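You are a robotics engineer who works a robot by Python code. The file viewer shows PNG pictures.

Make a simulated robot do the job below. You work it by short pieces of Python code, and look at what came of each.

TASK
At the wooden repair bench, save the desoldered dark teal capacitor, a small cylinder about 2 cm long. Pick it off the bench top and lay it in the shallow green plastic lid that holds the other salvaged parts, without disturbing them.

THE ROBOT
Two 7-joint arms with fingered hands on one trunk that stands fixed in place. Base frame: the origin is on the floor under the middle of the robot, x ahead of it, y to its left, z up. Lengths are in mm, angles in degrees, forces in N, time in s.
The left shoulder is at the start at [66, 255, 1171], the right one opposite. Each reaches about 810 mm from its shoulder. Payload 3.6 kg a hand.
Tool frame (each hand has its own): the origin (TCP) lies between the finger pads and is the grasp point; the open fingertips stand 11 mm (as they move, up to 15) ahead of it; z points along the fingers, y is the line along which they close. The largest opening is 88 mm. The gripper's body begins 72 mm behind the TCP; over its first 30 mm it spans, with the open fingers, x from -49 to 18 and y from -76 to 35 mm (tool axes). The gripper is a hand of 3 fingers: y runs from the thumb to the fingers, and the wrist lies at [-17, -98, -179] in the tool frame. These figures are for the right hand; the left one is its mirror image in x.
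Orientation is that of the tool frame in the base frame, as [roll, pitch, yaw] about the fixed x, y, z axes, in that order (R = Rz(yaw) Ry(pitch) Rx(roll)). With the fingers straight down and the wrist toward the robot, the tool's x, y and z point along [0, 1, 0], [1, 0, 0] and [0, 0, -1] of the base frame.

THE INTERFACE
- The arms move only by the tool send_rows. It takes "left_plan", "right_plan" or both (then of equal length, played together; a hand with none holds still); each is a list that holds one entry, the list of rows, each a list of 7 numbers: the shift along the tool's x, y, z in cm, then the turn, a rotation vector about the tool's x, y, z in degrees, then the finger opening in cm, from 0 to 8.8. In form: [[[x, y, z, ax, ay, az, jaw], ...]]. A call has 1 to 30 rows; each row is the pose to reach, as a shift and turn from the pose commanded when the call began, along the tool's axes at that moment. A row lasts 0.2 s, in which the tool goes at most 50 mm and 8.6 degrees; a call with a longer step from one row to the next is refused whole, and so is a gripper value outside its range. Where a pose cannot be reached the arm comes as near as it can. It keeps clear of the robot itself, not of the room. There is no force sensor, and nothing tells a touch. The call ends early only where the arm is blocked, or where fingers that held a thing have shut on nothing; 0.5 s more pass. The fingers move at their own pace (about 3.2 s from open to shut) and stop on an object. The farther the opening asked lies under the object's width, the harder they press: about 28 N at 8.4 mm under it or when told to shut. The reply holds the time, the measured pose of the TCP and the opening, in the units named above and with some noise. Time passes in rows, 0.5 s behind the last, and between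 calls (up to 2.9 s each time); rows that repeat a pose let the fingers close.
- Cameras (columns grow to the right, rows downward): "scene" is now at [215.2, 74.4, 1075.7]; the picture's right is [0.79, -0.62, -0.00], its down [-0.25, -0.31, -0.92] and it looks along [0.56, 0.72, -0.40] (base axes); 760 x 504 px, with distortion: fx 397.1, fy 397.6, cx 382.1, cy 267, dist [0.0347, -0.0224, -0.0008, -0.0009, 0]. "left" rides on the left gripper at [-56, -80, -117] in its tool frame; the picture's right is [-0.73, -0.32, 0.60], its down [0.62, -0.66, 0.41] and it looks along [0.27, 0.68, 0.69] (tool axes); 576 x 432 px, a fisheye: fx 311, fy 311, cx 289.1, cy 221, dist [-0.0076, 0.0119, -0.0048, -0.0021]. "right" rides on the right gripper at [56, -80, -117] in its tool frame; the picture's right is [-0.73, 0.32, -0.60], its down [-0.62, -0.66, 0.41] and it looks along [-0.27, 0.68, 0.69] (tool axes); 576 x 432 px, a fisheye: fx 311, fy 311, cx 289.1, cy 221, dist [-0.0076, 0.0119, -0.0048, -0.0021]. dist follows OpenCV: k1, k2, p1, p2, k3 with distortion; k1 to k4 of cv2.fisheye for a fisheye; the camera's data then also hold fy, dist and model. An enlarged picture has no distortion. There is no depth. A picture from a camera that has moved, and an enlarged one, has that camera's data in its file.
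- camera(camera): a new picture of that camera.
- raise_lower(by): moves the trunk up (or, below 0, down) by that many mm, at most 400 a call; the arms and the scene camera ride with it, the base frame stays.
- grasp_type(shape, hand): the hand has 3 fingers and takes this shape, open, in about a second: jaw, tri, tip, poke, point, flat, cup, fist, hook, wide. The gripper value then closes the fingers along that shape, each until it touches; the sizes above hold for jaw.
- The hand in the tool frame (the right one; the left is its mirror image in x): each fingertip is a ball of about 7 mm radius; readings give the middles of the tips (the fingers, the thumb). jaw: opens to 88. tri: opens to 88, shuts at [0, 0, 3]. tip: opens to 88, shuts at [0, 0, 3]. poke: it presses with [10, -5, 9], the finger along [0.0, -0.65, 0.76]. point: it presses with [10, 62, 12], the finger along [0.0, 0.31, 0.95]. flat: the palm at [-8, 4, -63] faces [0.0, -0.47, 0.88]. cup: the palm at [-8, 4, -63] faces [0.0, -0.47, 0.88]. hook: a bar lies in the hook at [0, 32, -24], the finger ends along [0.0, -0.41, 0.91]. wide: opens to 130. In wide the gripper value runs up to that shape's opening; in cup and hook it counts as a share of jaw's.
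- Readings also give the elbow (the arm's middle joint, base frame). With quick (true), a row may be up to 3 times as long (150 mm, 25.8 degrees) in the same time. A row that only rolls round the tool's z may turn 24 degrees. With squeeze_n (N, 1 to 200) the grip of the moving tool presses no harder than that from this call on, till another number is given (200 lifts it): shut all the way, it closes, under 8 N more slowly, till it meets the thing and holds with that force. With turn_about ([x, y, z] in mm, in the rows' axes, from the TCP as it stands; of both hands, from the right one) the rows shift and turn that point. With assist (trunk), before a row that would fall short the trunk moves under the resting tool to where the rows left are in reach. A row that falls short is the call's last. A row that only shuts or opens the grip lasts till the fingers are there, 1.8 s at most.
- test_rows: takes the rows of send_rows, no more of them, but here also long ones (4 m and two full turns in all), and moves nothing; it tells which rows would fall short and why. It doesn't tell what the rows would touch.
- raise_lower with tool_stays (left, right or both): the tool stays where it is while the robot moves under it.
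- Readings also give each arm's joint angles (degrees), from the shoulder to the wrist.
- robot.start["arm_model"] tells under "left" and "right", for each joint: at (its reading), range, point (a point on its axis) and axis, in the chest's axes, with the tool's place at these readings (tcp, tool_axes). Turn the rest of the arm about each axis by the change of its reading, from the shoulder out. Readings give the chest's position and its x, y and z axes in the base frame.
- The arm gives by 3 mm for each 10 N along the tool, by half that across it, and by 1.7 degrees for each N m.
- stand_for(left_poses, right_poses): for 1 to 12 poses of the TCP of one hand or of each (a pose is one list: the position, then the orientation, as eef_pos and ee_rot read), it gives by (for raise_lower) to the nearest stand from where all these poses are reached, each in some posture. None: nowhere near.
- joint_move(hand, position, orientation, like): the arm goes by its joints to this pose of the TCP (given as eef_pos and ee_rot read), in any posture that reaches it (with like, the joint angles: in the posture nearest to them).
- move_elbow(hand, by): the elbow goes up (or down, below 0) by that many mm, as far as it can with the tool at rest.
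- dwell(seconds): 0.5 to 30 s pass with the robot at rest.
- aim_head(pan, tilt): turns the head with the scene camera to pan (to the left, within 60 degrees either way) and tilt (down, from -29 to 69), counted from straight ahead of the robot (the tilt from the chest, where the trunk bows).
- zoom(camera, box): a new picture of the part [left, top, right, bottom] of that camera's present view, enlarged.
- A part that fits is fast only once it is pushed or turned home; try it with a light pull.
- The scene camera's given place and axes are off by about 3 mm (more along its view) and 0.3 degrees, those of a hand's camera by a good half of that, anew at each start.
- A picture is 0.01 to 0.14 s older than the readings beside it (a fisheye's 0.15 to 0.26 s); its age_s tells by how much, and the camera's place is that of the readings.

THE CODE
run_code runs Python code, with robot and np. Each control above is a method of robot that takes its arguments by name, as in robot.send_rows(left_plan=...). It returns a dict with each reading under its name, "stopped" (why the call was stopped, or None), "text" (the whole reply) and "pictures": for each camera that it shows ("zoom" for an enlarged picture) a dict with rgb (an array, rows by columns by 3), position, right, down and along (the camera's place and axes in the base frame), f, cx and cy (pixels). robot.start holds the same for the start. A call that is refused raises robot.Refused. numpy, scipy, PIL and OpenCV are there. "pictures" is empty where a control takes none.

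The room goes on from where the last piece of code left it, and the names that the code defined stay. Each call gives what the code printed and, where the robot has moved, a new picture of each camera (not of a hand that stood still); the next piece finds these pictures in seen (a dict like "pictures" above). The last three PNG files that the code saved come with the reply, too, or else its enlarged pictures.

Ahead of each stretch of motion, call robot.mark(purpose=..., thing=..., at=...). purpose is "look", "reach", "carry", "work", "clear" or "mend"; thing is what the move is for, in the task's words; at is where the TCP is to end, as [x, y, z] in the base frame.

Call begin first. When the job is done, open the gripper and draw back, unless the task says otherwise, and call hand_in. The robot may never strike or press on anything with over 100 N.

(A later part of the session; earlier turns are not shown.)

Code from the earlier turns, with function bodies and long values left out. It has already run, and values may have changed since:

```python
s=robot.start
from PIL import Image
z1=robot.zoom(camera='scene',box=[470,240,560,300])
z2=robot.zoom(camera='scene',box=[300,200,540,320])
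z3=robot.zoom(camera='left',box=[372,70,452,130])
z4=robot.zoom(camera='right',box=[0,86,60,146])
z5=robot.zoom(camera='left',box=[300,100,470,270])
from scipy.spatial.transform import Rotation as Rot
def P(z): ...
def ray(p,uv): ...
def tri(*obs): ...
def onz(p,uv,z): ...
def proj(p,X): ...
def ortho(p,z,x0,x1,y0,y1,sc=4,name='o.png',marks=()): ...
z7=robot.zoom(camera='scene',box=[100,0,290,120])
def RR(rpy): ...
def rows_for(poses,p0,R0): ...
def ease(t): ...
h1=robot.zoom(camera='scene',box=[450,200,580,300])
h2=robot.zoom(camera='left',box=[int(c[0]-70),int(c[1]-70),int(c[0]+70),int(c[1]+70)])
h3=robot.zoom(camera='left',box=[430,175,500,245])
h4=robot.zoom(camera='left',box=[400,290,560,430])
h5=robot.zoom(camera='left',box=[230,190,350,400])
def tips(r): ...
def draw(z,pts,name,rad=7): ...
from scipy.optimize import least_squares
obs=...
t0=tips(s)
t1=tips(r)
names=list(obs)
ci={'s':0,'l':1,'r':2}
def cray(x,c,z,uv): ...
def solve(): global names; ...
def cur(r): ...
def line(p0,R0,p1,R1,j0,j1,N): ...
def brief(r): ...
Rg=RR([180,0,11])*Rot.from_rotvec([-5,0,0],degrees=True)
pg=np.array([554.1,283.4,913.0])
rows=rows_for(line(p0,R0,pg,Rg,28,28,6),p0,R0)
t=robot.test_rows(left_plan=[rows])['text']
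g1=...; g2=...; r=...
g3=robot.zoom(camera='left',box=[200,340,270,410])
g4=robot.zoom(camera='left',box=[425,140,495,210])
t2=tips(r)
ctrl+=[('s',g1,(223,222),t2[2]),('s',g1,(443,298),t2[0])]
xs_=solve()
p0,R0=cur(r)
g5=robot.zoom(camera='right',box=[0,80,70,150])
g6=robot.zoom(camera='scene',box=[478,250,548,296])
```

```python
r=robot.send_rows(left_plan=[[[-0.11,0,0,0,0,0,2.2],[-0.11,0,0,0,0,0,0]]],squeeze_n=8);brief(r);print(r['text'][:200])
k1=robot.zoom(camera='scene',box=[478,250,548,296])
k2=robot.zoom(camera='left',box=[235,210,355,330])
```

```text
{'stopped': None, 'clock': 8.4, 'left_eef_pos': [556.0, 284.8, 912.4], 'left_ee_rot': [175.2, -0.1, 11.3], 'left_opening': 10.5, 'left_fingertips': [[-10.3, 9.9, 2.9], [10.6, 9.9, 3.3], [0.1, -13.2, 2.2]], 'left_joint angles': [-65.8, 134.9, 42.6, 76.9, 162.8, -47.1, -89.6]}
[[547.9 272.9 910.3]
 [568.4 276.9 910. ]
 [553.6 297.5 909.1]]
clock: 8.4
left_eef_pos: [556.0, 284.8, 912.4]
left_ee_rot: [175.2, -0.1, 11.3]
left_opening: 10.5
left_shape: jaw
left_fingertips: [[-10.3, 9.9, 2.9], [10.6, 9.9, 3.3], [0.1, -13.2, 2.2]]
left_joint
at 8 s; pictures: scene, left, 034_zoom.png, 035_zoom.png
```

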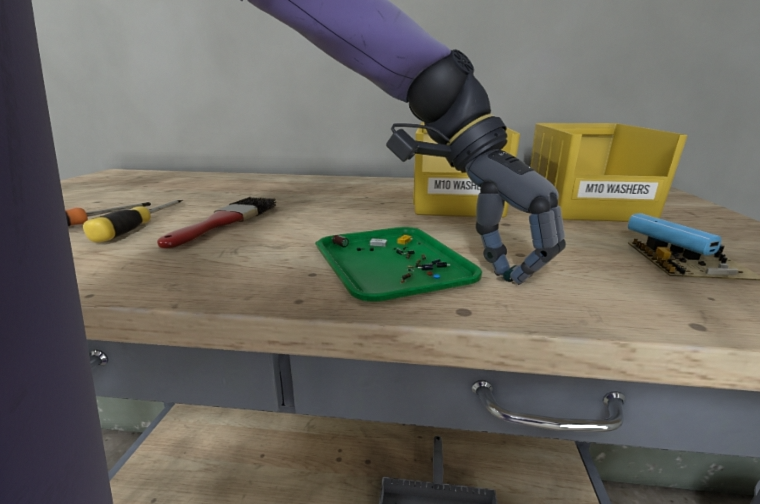

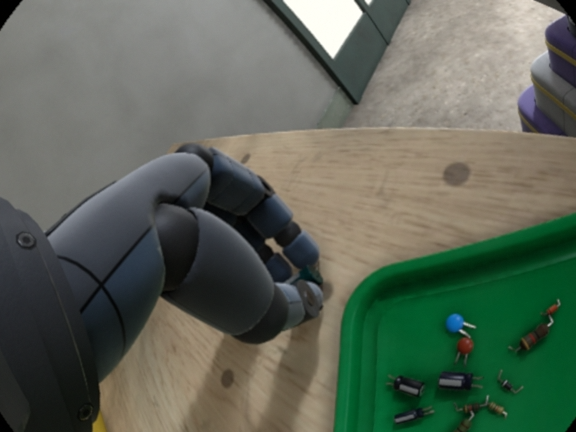

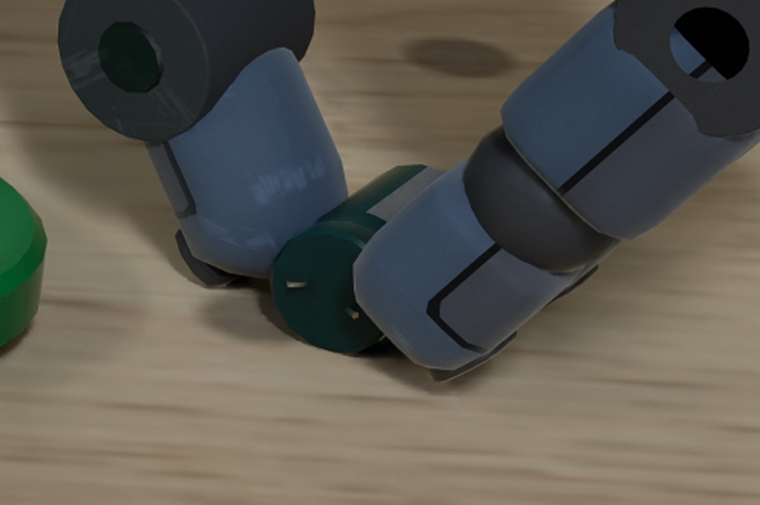

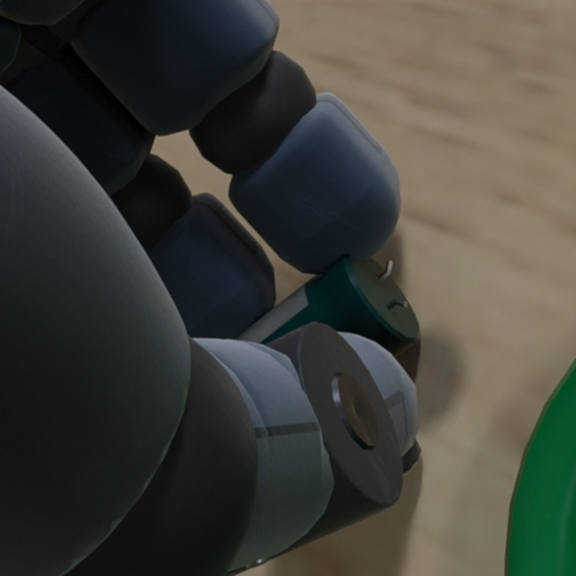

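```python
robot.mark(purpose='carry',thing='dark teal capacitor',at=[460,401,914])
p0,R0=cur(r)
rows=rows_for(line(p0,R0,p0+[-2,2,36],R0,0,0,5),p0,R0)
r=robot.send_rows(left_plan=[rows]);brief(r)
c=proj(robot.camera(camera='scene')['pictures']['scene'],np.array(r['left_eef_pos'])-[0,0,6])[0]
m1=robot.zoom(camera='scene',box=[int(c[0]-45),int(c[1]-28),int(c[0]+45),int(c[1]+32)])
m2=robot.zoom(camera='left',box=[235,210,355,330])
```

```text
{'stopped': None, 'clock': 9.9, 'left_eef_pos': [552.3, 286.0, 948.7], 'left_ee_rot': [175.2, -0.2, 11.4], 'left_opening': 9.7, 'left_fingertips': [[-10.0, 10.1, 3.1], [10.8, 11.0, 2.6], [-0.3, -12.7, 1.8]], 'left_joint angles': [-63.2, 131.8, 47.0, 79.2, 155.9, -50.3, -82.5]}
[[544.5 273.9 946.4]
 [565.1 277.2 947.1]
 [549.5 298.2 945.8]]
at 10 s; pictures: scene, left, 039_zoom.png, 040_zoom.png
```

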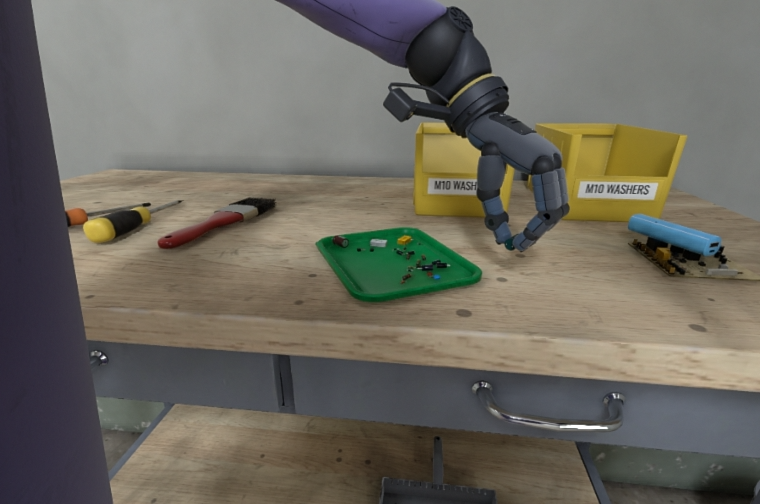

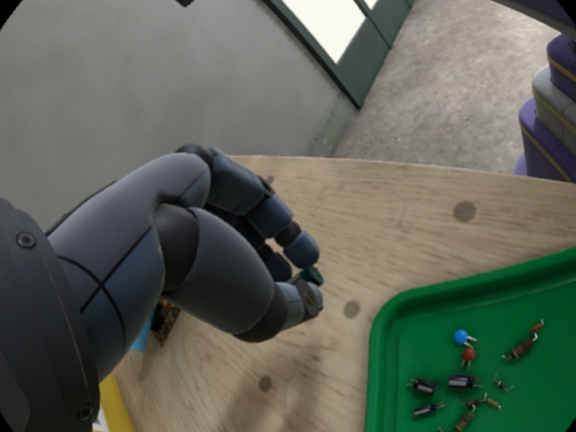

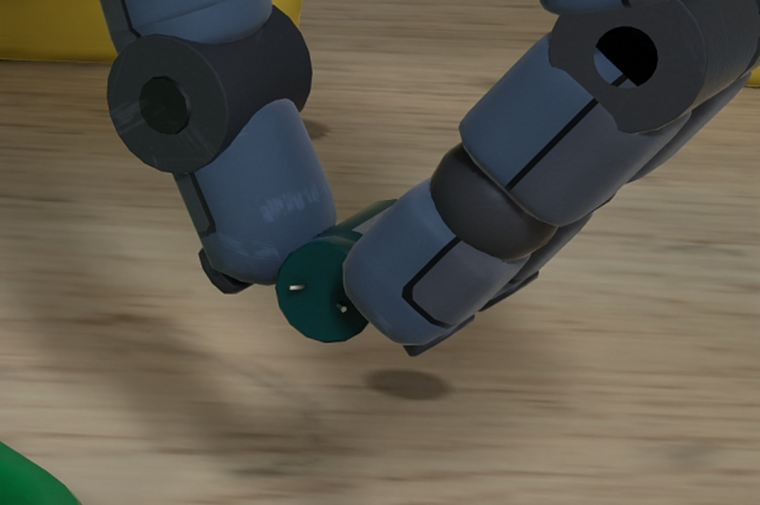

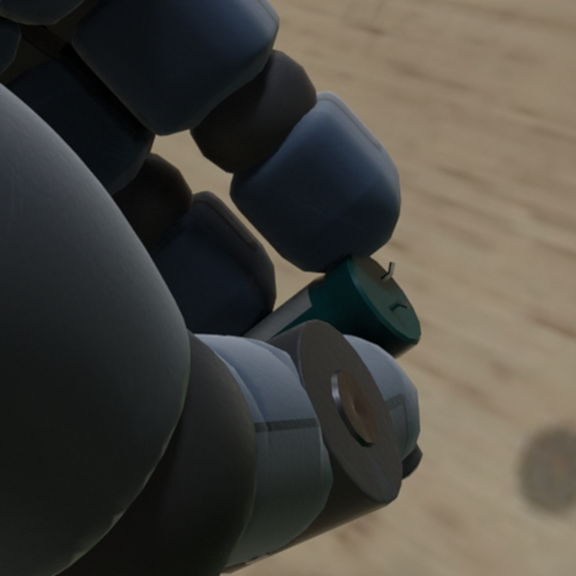

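```python
p0,R0=cur(r)
Rp=RR([180,0,-5])*Rot.from_rotvec([-4,0,0],degrees=True)
pp=np.array([460.,401,915.5])
N=14;poses=[]
for i in range(1,N+1):
    u=ease(min(1,i/10)); w=ease(np.clip((i-7)/7,0,1))
    poses.append((p0+(pp-p0)*np.array([u,u,w]),R0*Rot.from_rotvec((R0.inv()*Rp).as_rotvec()*u),0))
rows=rows_for(poses,p0,R0)
t=robot.test_rows(left_plan=[rows])['text'];print(t)
if 'every row' in t:
    r=robot.send_rows(left_plan=[rows]);brief(r)
    c=proj(robot.camera(camera='scene')['pictures']['scene'],np.array(r['left_eef_pos'])-[0,0,6])[0];print(c)
    n1=robot.zoom(camera='scene',box=[int(c[0]-45),int(c[1]-28),int(c[0]+45),int(c[1]+32)])
    n2=robot.zoom(camera='left',box=[235,210,355,330])
```

```text
every row is in reach
left fingertips at the last pose, as now bent (base frame): [[449.0, 391.0, 913.0], [469.0, 389.0, 913.0], [461.0, 413.0, 913.0]]
{'stopped': None, 'clock': 12.9, 'left_eef_pos': [460.5, 401.7, 915.6], 'left_ee_rot': [175.7, 0.2, -4.9], 'left_opening': 9.7, 'left_fingertips': [[-10.0, 10.1, 3.1], [10.8, 11.0, 2.6], [-0.3, -12.7, 1.8]], 'left_joint angles': [-63.4, 115.8, 44.9, 80.5, 148.9, -68.4, -103.5]}
[[449.6 392.3 913.3]
 [470.3 389.7 913.8]
 [461.3 414.2 912.9]]
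[374.66637464 257.0787775 ]
at 13 s; pictures: scene, left, 045_zoom.png, 046_zoom.png
```

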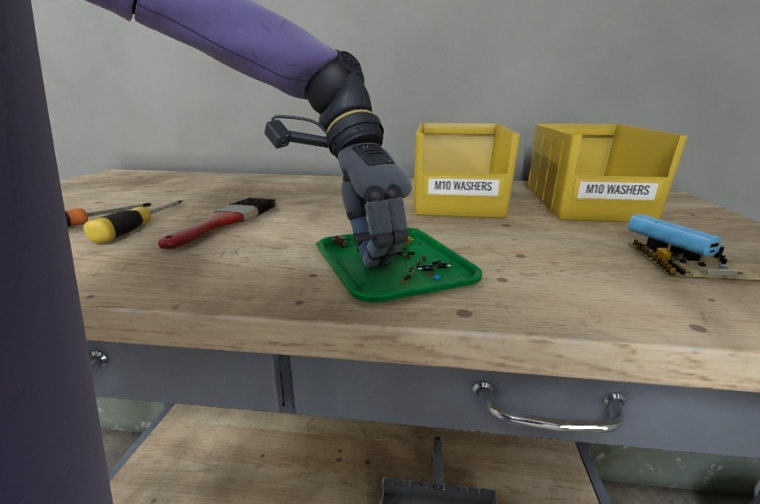

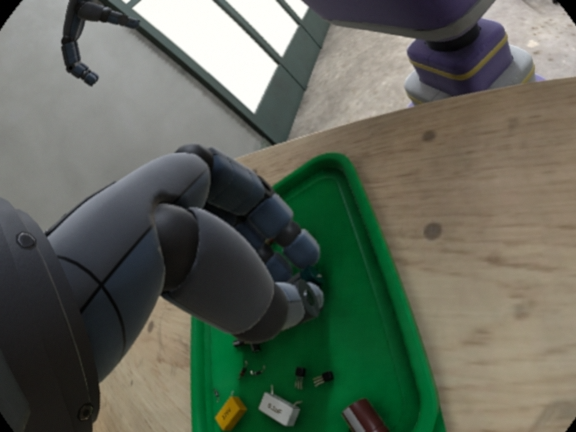

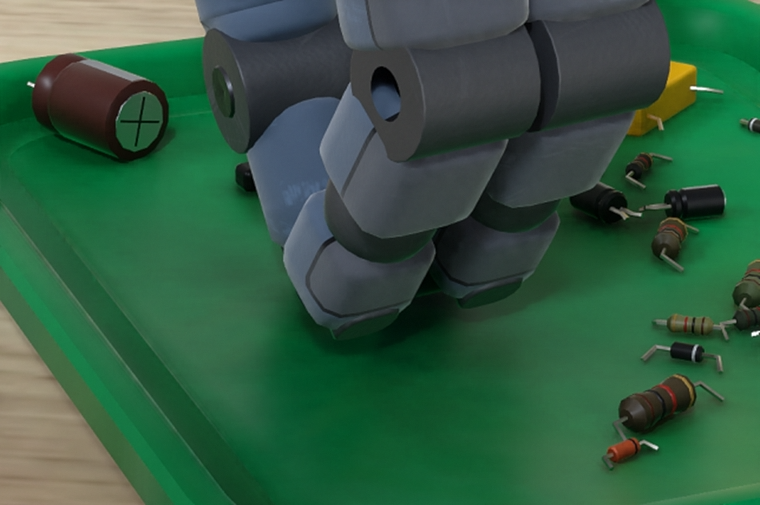

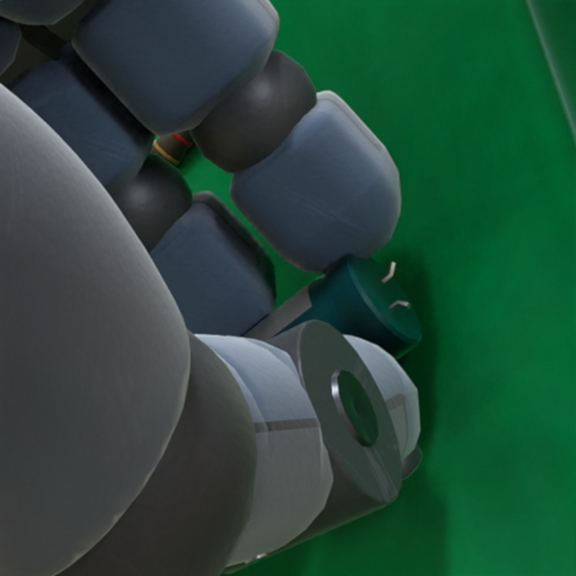

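```python
p0,R0=cur(r)
pd=p0-[0,0,1.5]
rows=rows_for([(pd,R0,0),(pd,R0,20)],p0,R0)
r=robot.send_rows(left_plan=[rows]);brief(r)
n1=robot.zoom(camera='scene',box=[int(c[0]-45),int(c[1]-28),int(c[0]+45),int(c[1]+32)])
n2=robot.zoom(camera='left',box=[235,210,355,330])
```

```text
{'stopped': None, 'clock': 14.2, 'left_eef_pos': [459.9, 401.8, 913.9], 'left_ee_rot': [175.7, 0.1, -4.9], 'left_opening': 19.4, 'left_fingertips': [[-10.0, 16.8, 3.7], [9.3, 15.4, 3.5], [0.5, -17.9, 2.3]], 'left_joint angles': [-63.6, 116.0, 45.0, 80.3, 149.0, -68.3, -103.7]}
[[448.5 385.7 911.5]
 [467.8 385.4 911.5]
 [461.9 419.4 910.3]]
at 14 s; pictures: scene, left, 049_zoom.png, 050_zoom.png
```

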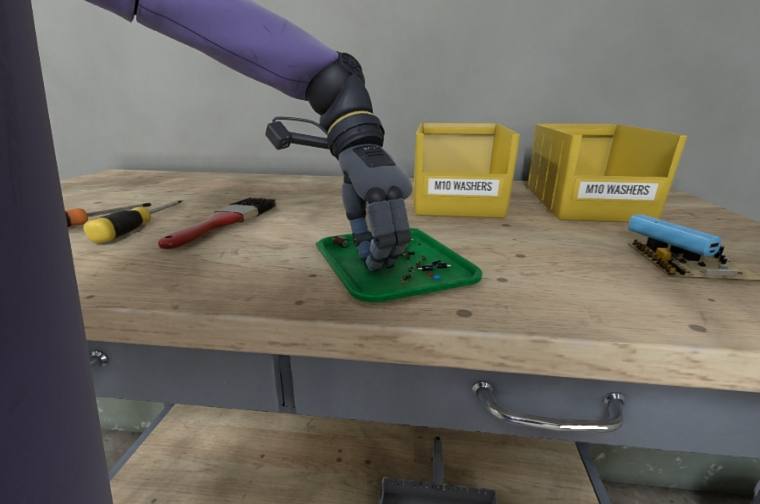

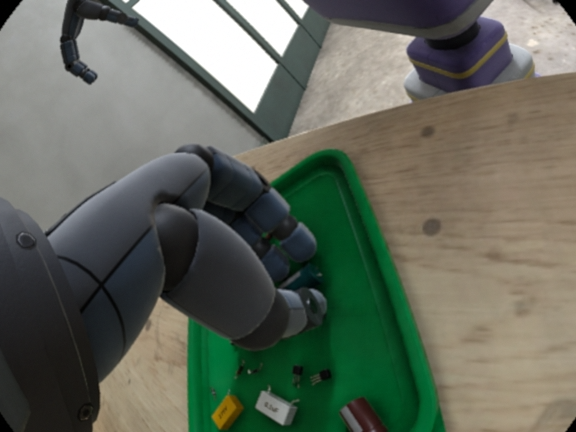

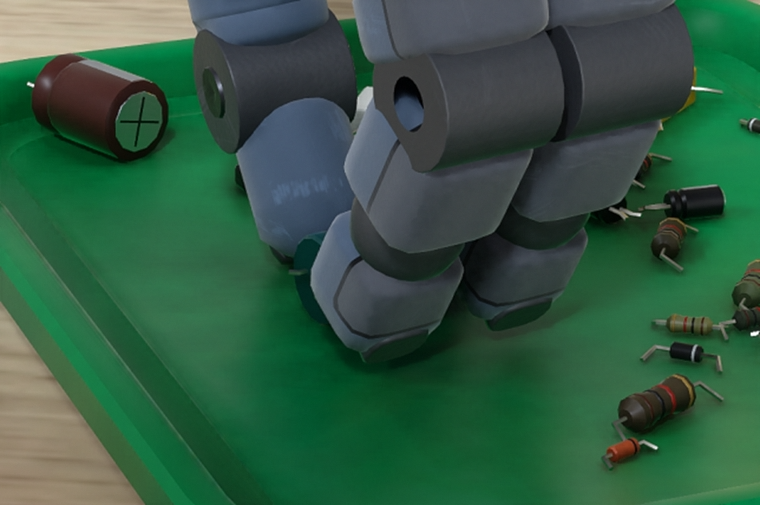

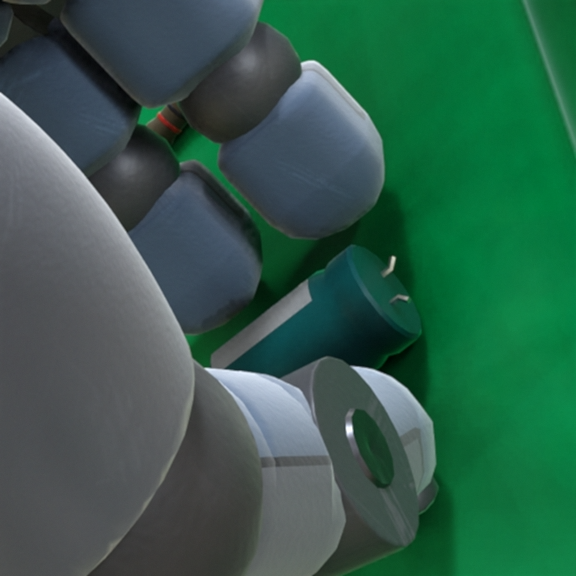

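```python
p0,R0=cur(r)
pe=np.array([430.,415,1040]);Re=RR([180,0,10])
N=10;poses=[]
for i in range(1,N+1):
    w=ease(i/N);u=ease(np.clip((i-2)/(N-2),0,1))
    poses.append((p0+(pe-p0)*np.array([u,u,w]),R0*Rot.from_rotvec((R0.inv()*Re).as_rotvec()*u),20+60*np.clip((i-1)/(N-1),0,1)))
rows=rows_for(poses,p0,R0)
t=robot.test_rows(left_plan=[rows])['text'];print(t)
if 'every row' in t:
    robot.mark(purpose='clear',thing='dark teal capacitor',at=pe.tolist())
    r=robot.send_rows(left_plan=[rows]);brief(r)
    e1=robot.zoom(camera='scene',box=[300,200,540,320])
    Image.fromarray(np.vstack([P(z2)['rgb'],P(e1)['rgb']])).save('cmp.png')
```

```text
every row is in reach
left fingertips at the last pose, as now bent (base frame): [[423.0, 397.0, 1037.0], [443.0, 400.0, 1037.0], [427.0, 431.0, 1038.0]]
{'stopped': None, 'clock': 16.7, 'left_eef_pos': [430.8, 416.3, 1039.7], 'left_ee_rot': [-179.8, -0.3, 9.7], 'left_opening': 79.3, 'left_fingertips': [[-9.9, 47.6, 4.1], [10.5, 47.2, 3.7], [-0.1, -47.4, 2.0]], 'left_joint angles': [-35.3, 102.5, 42.9, 95.6, 133.5, -75.1, -71.3]}
[[ 429.1  367.7 1035.4]
 [ 449.1  371.6 1035.9]
 [ 422.7  463.  1037.9]]
at 17 s; pictures: scene, left, cmp.png
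```

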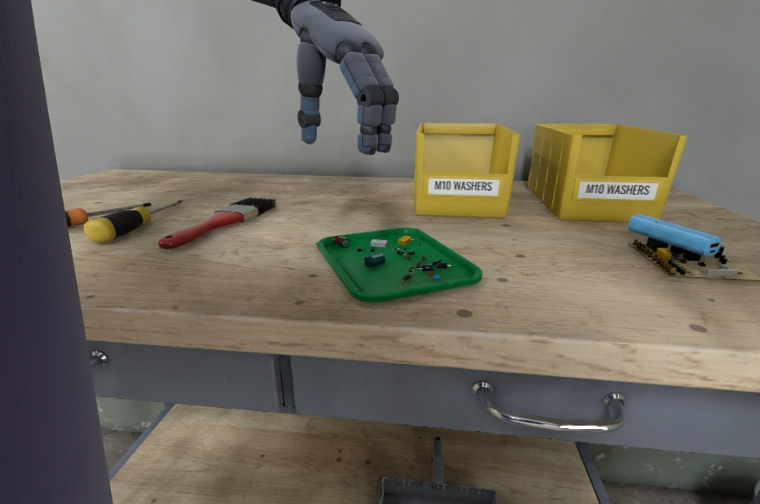

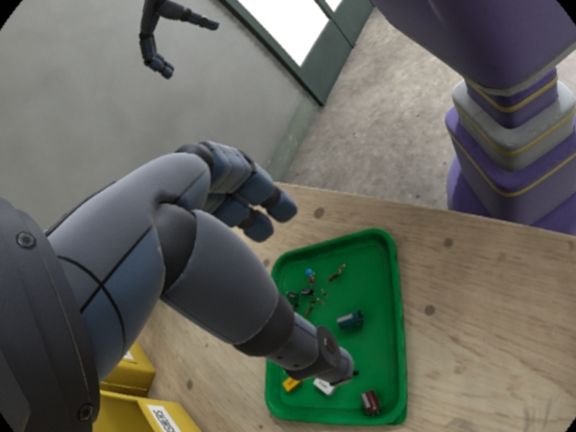

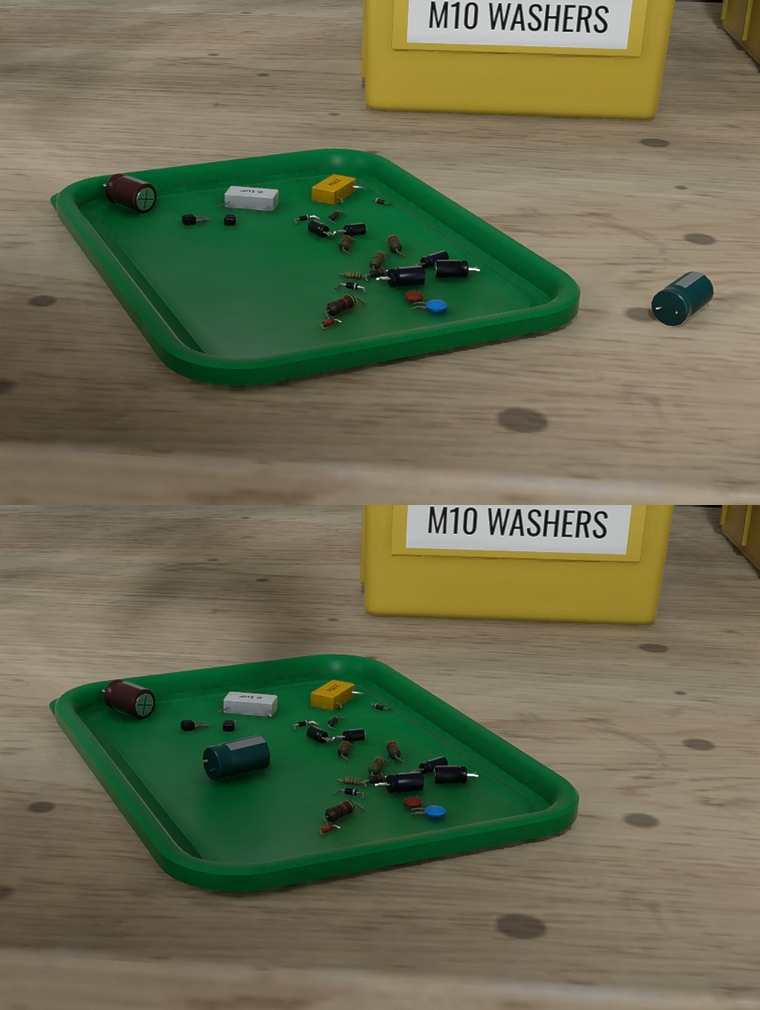

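Request:
hand_in()

```text
Handed in.
```

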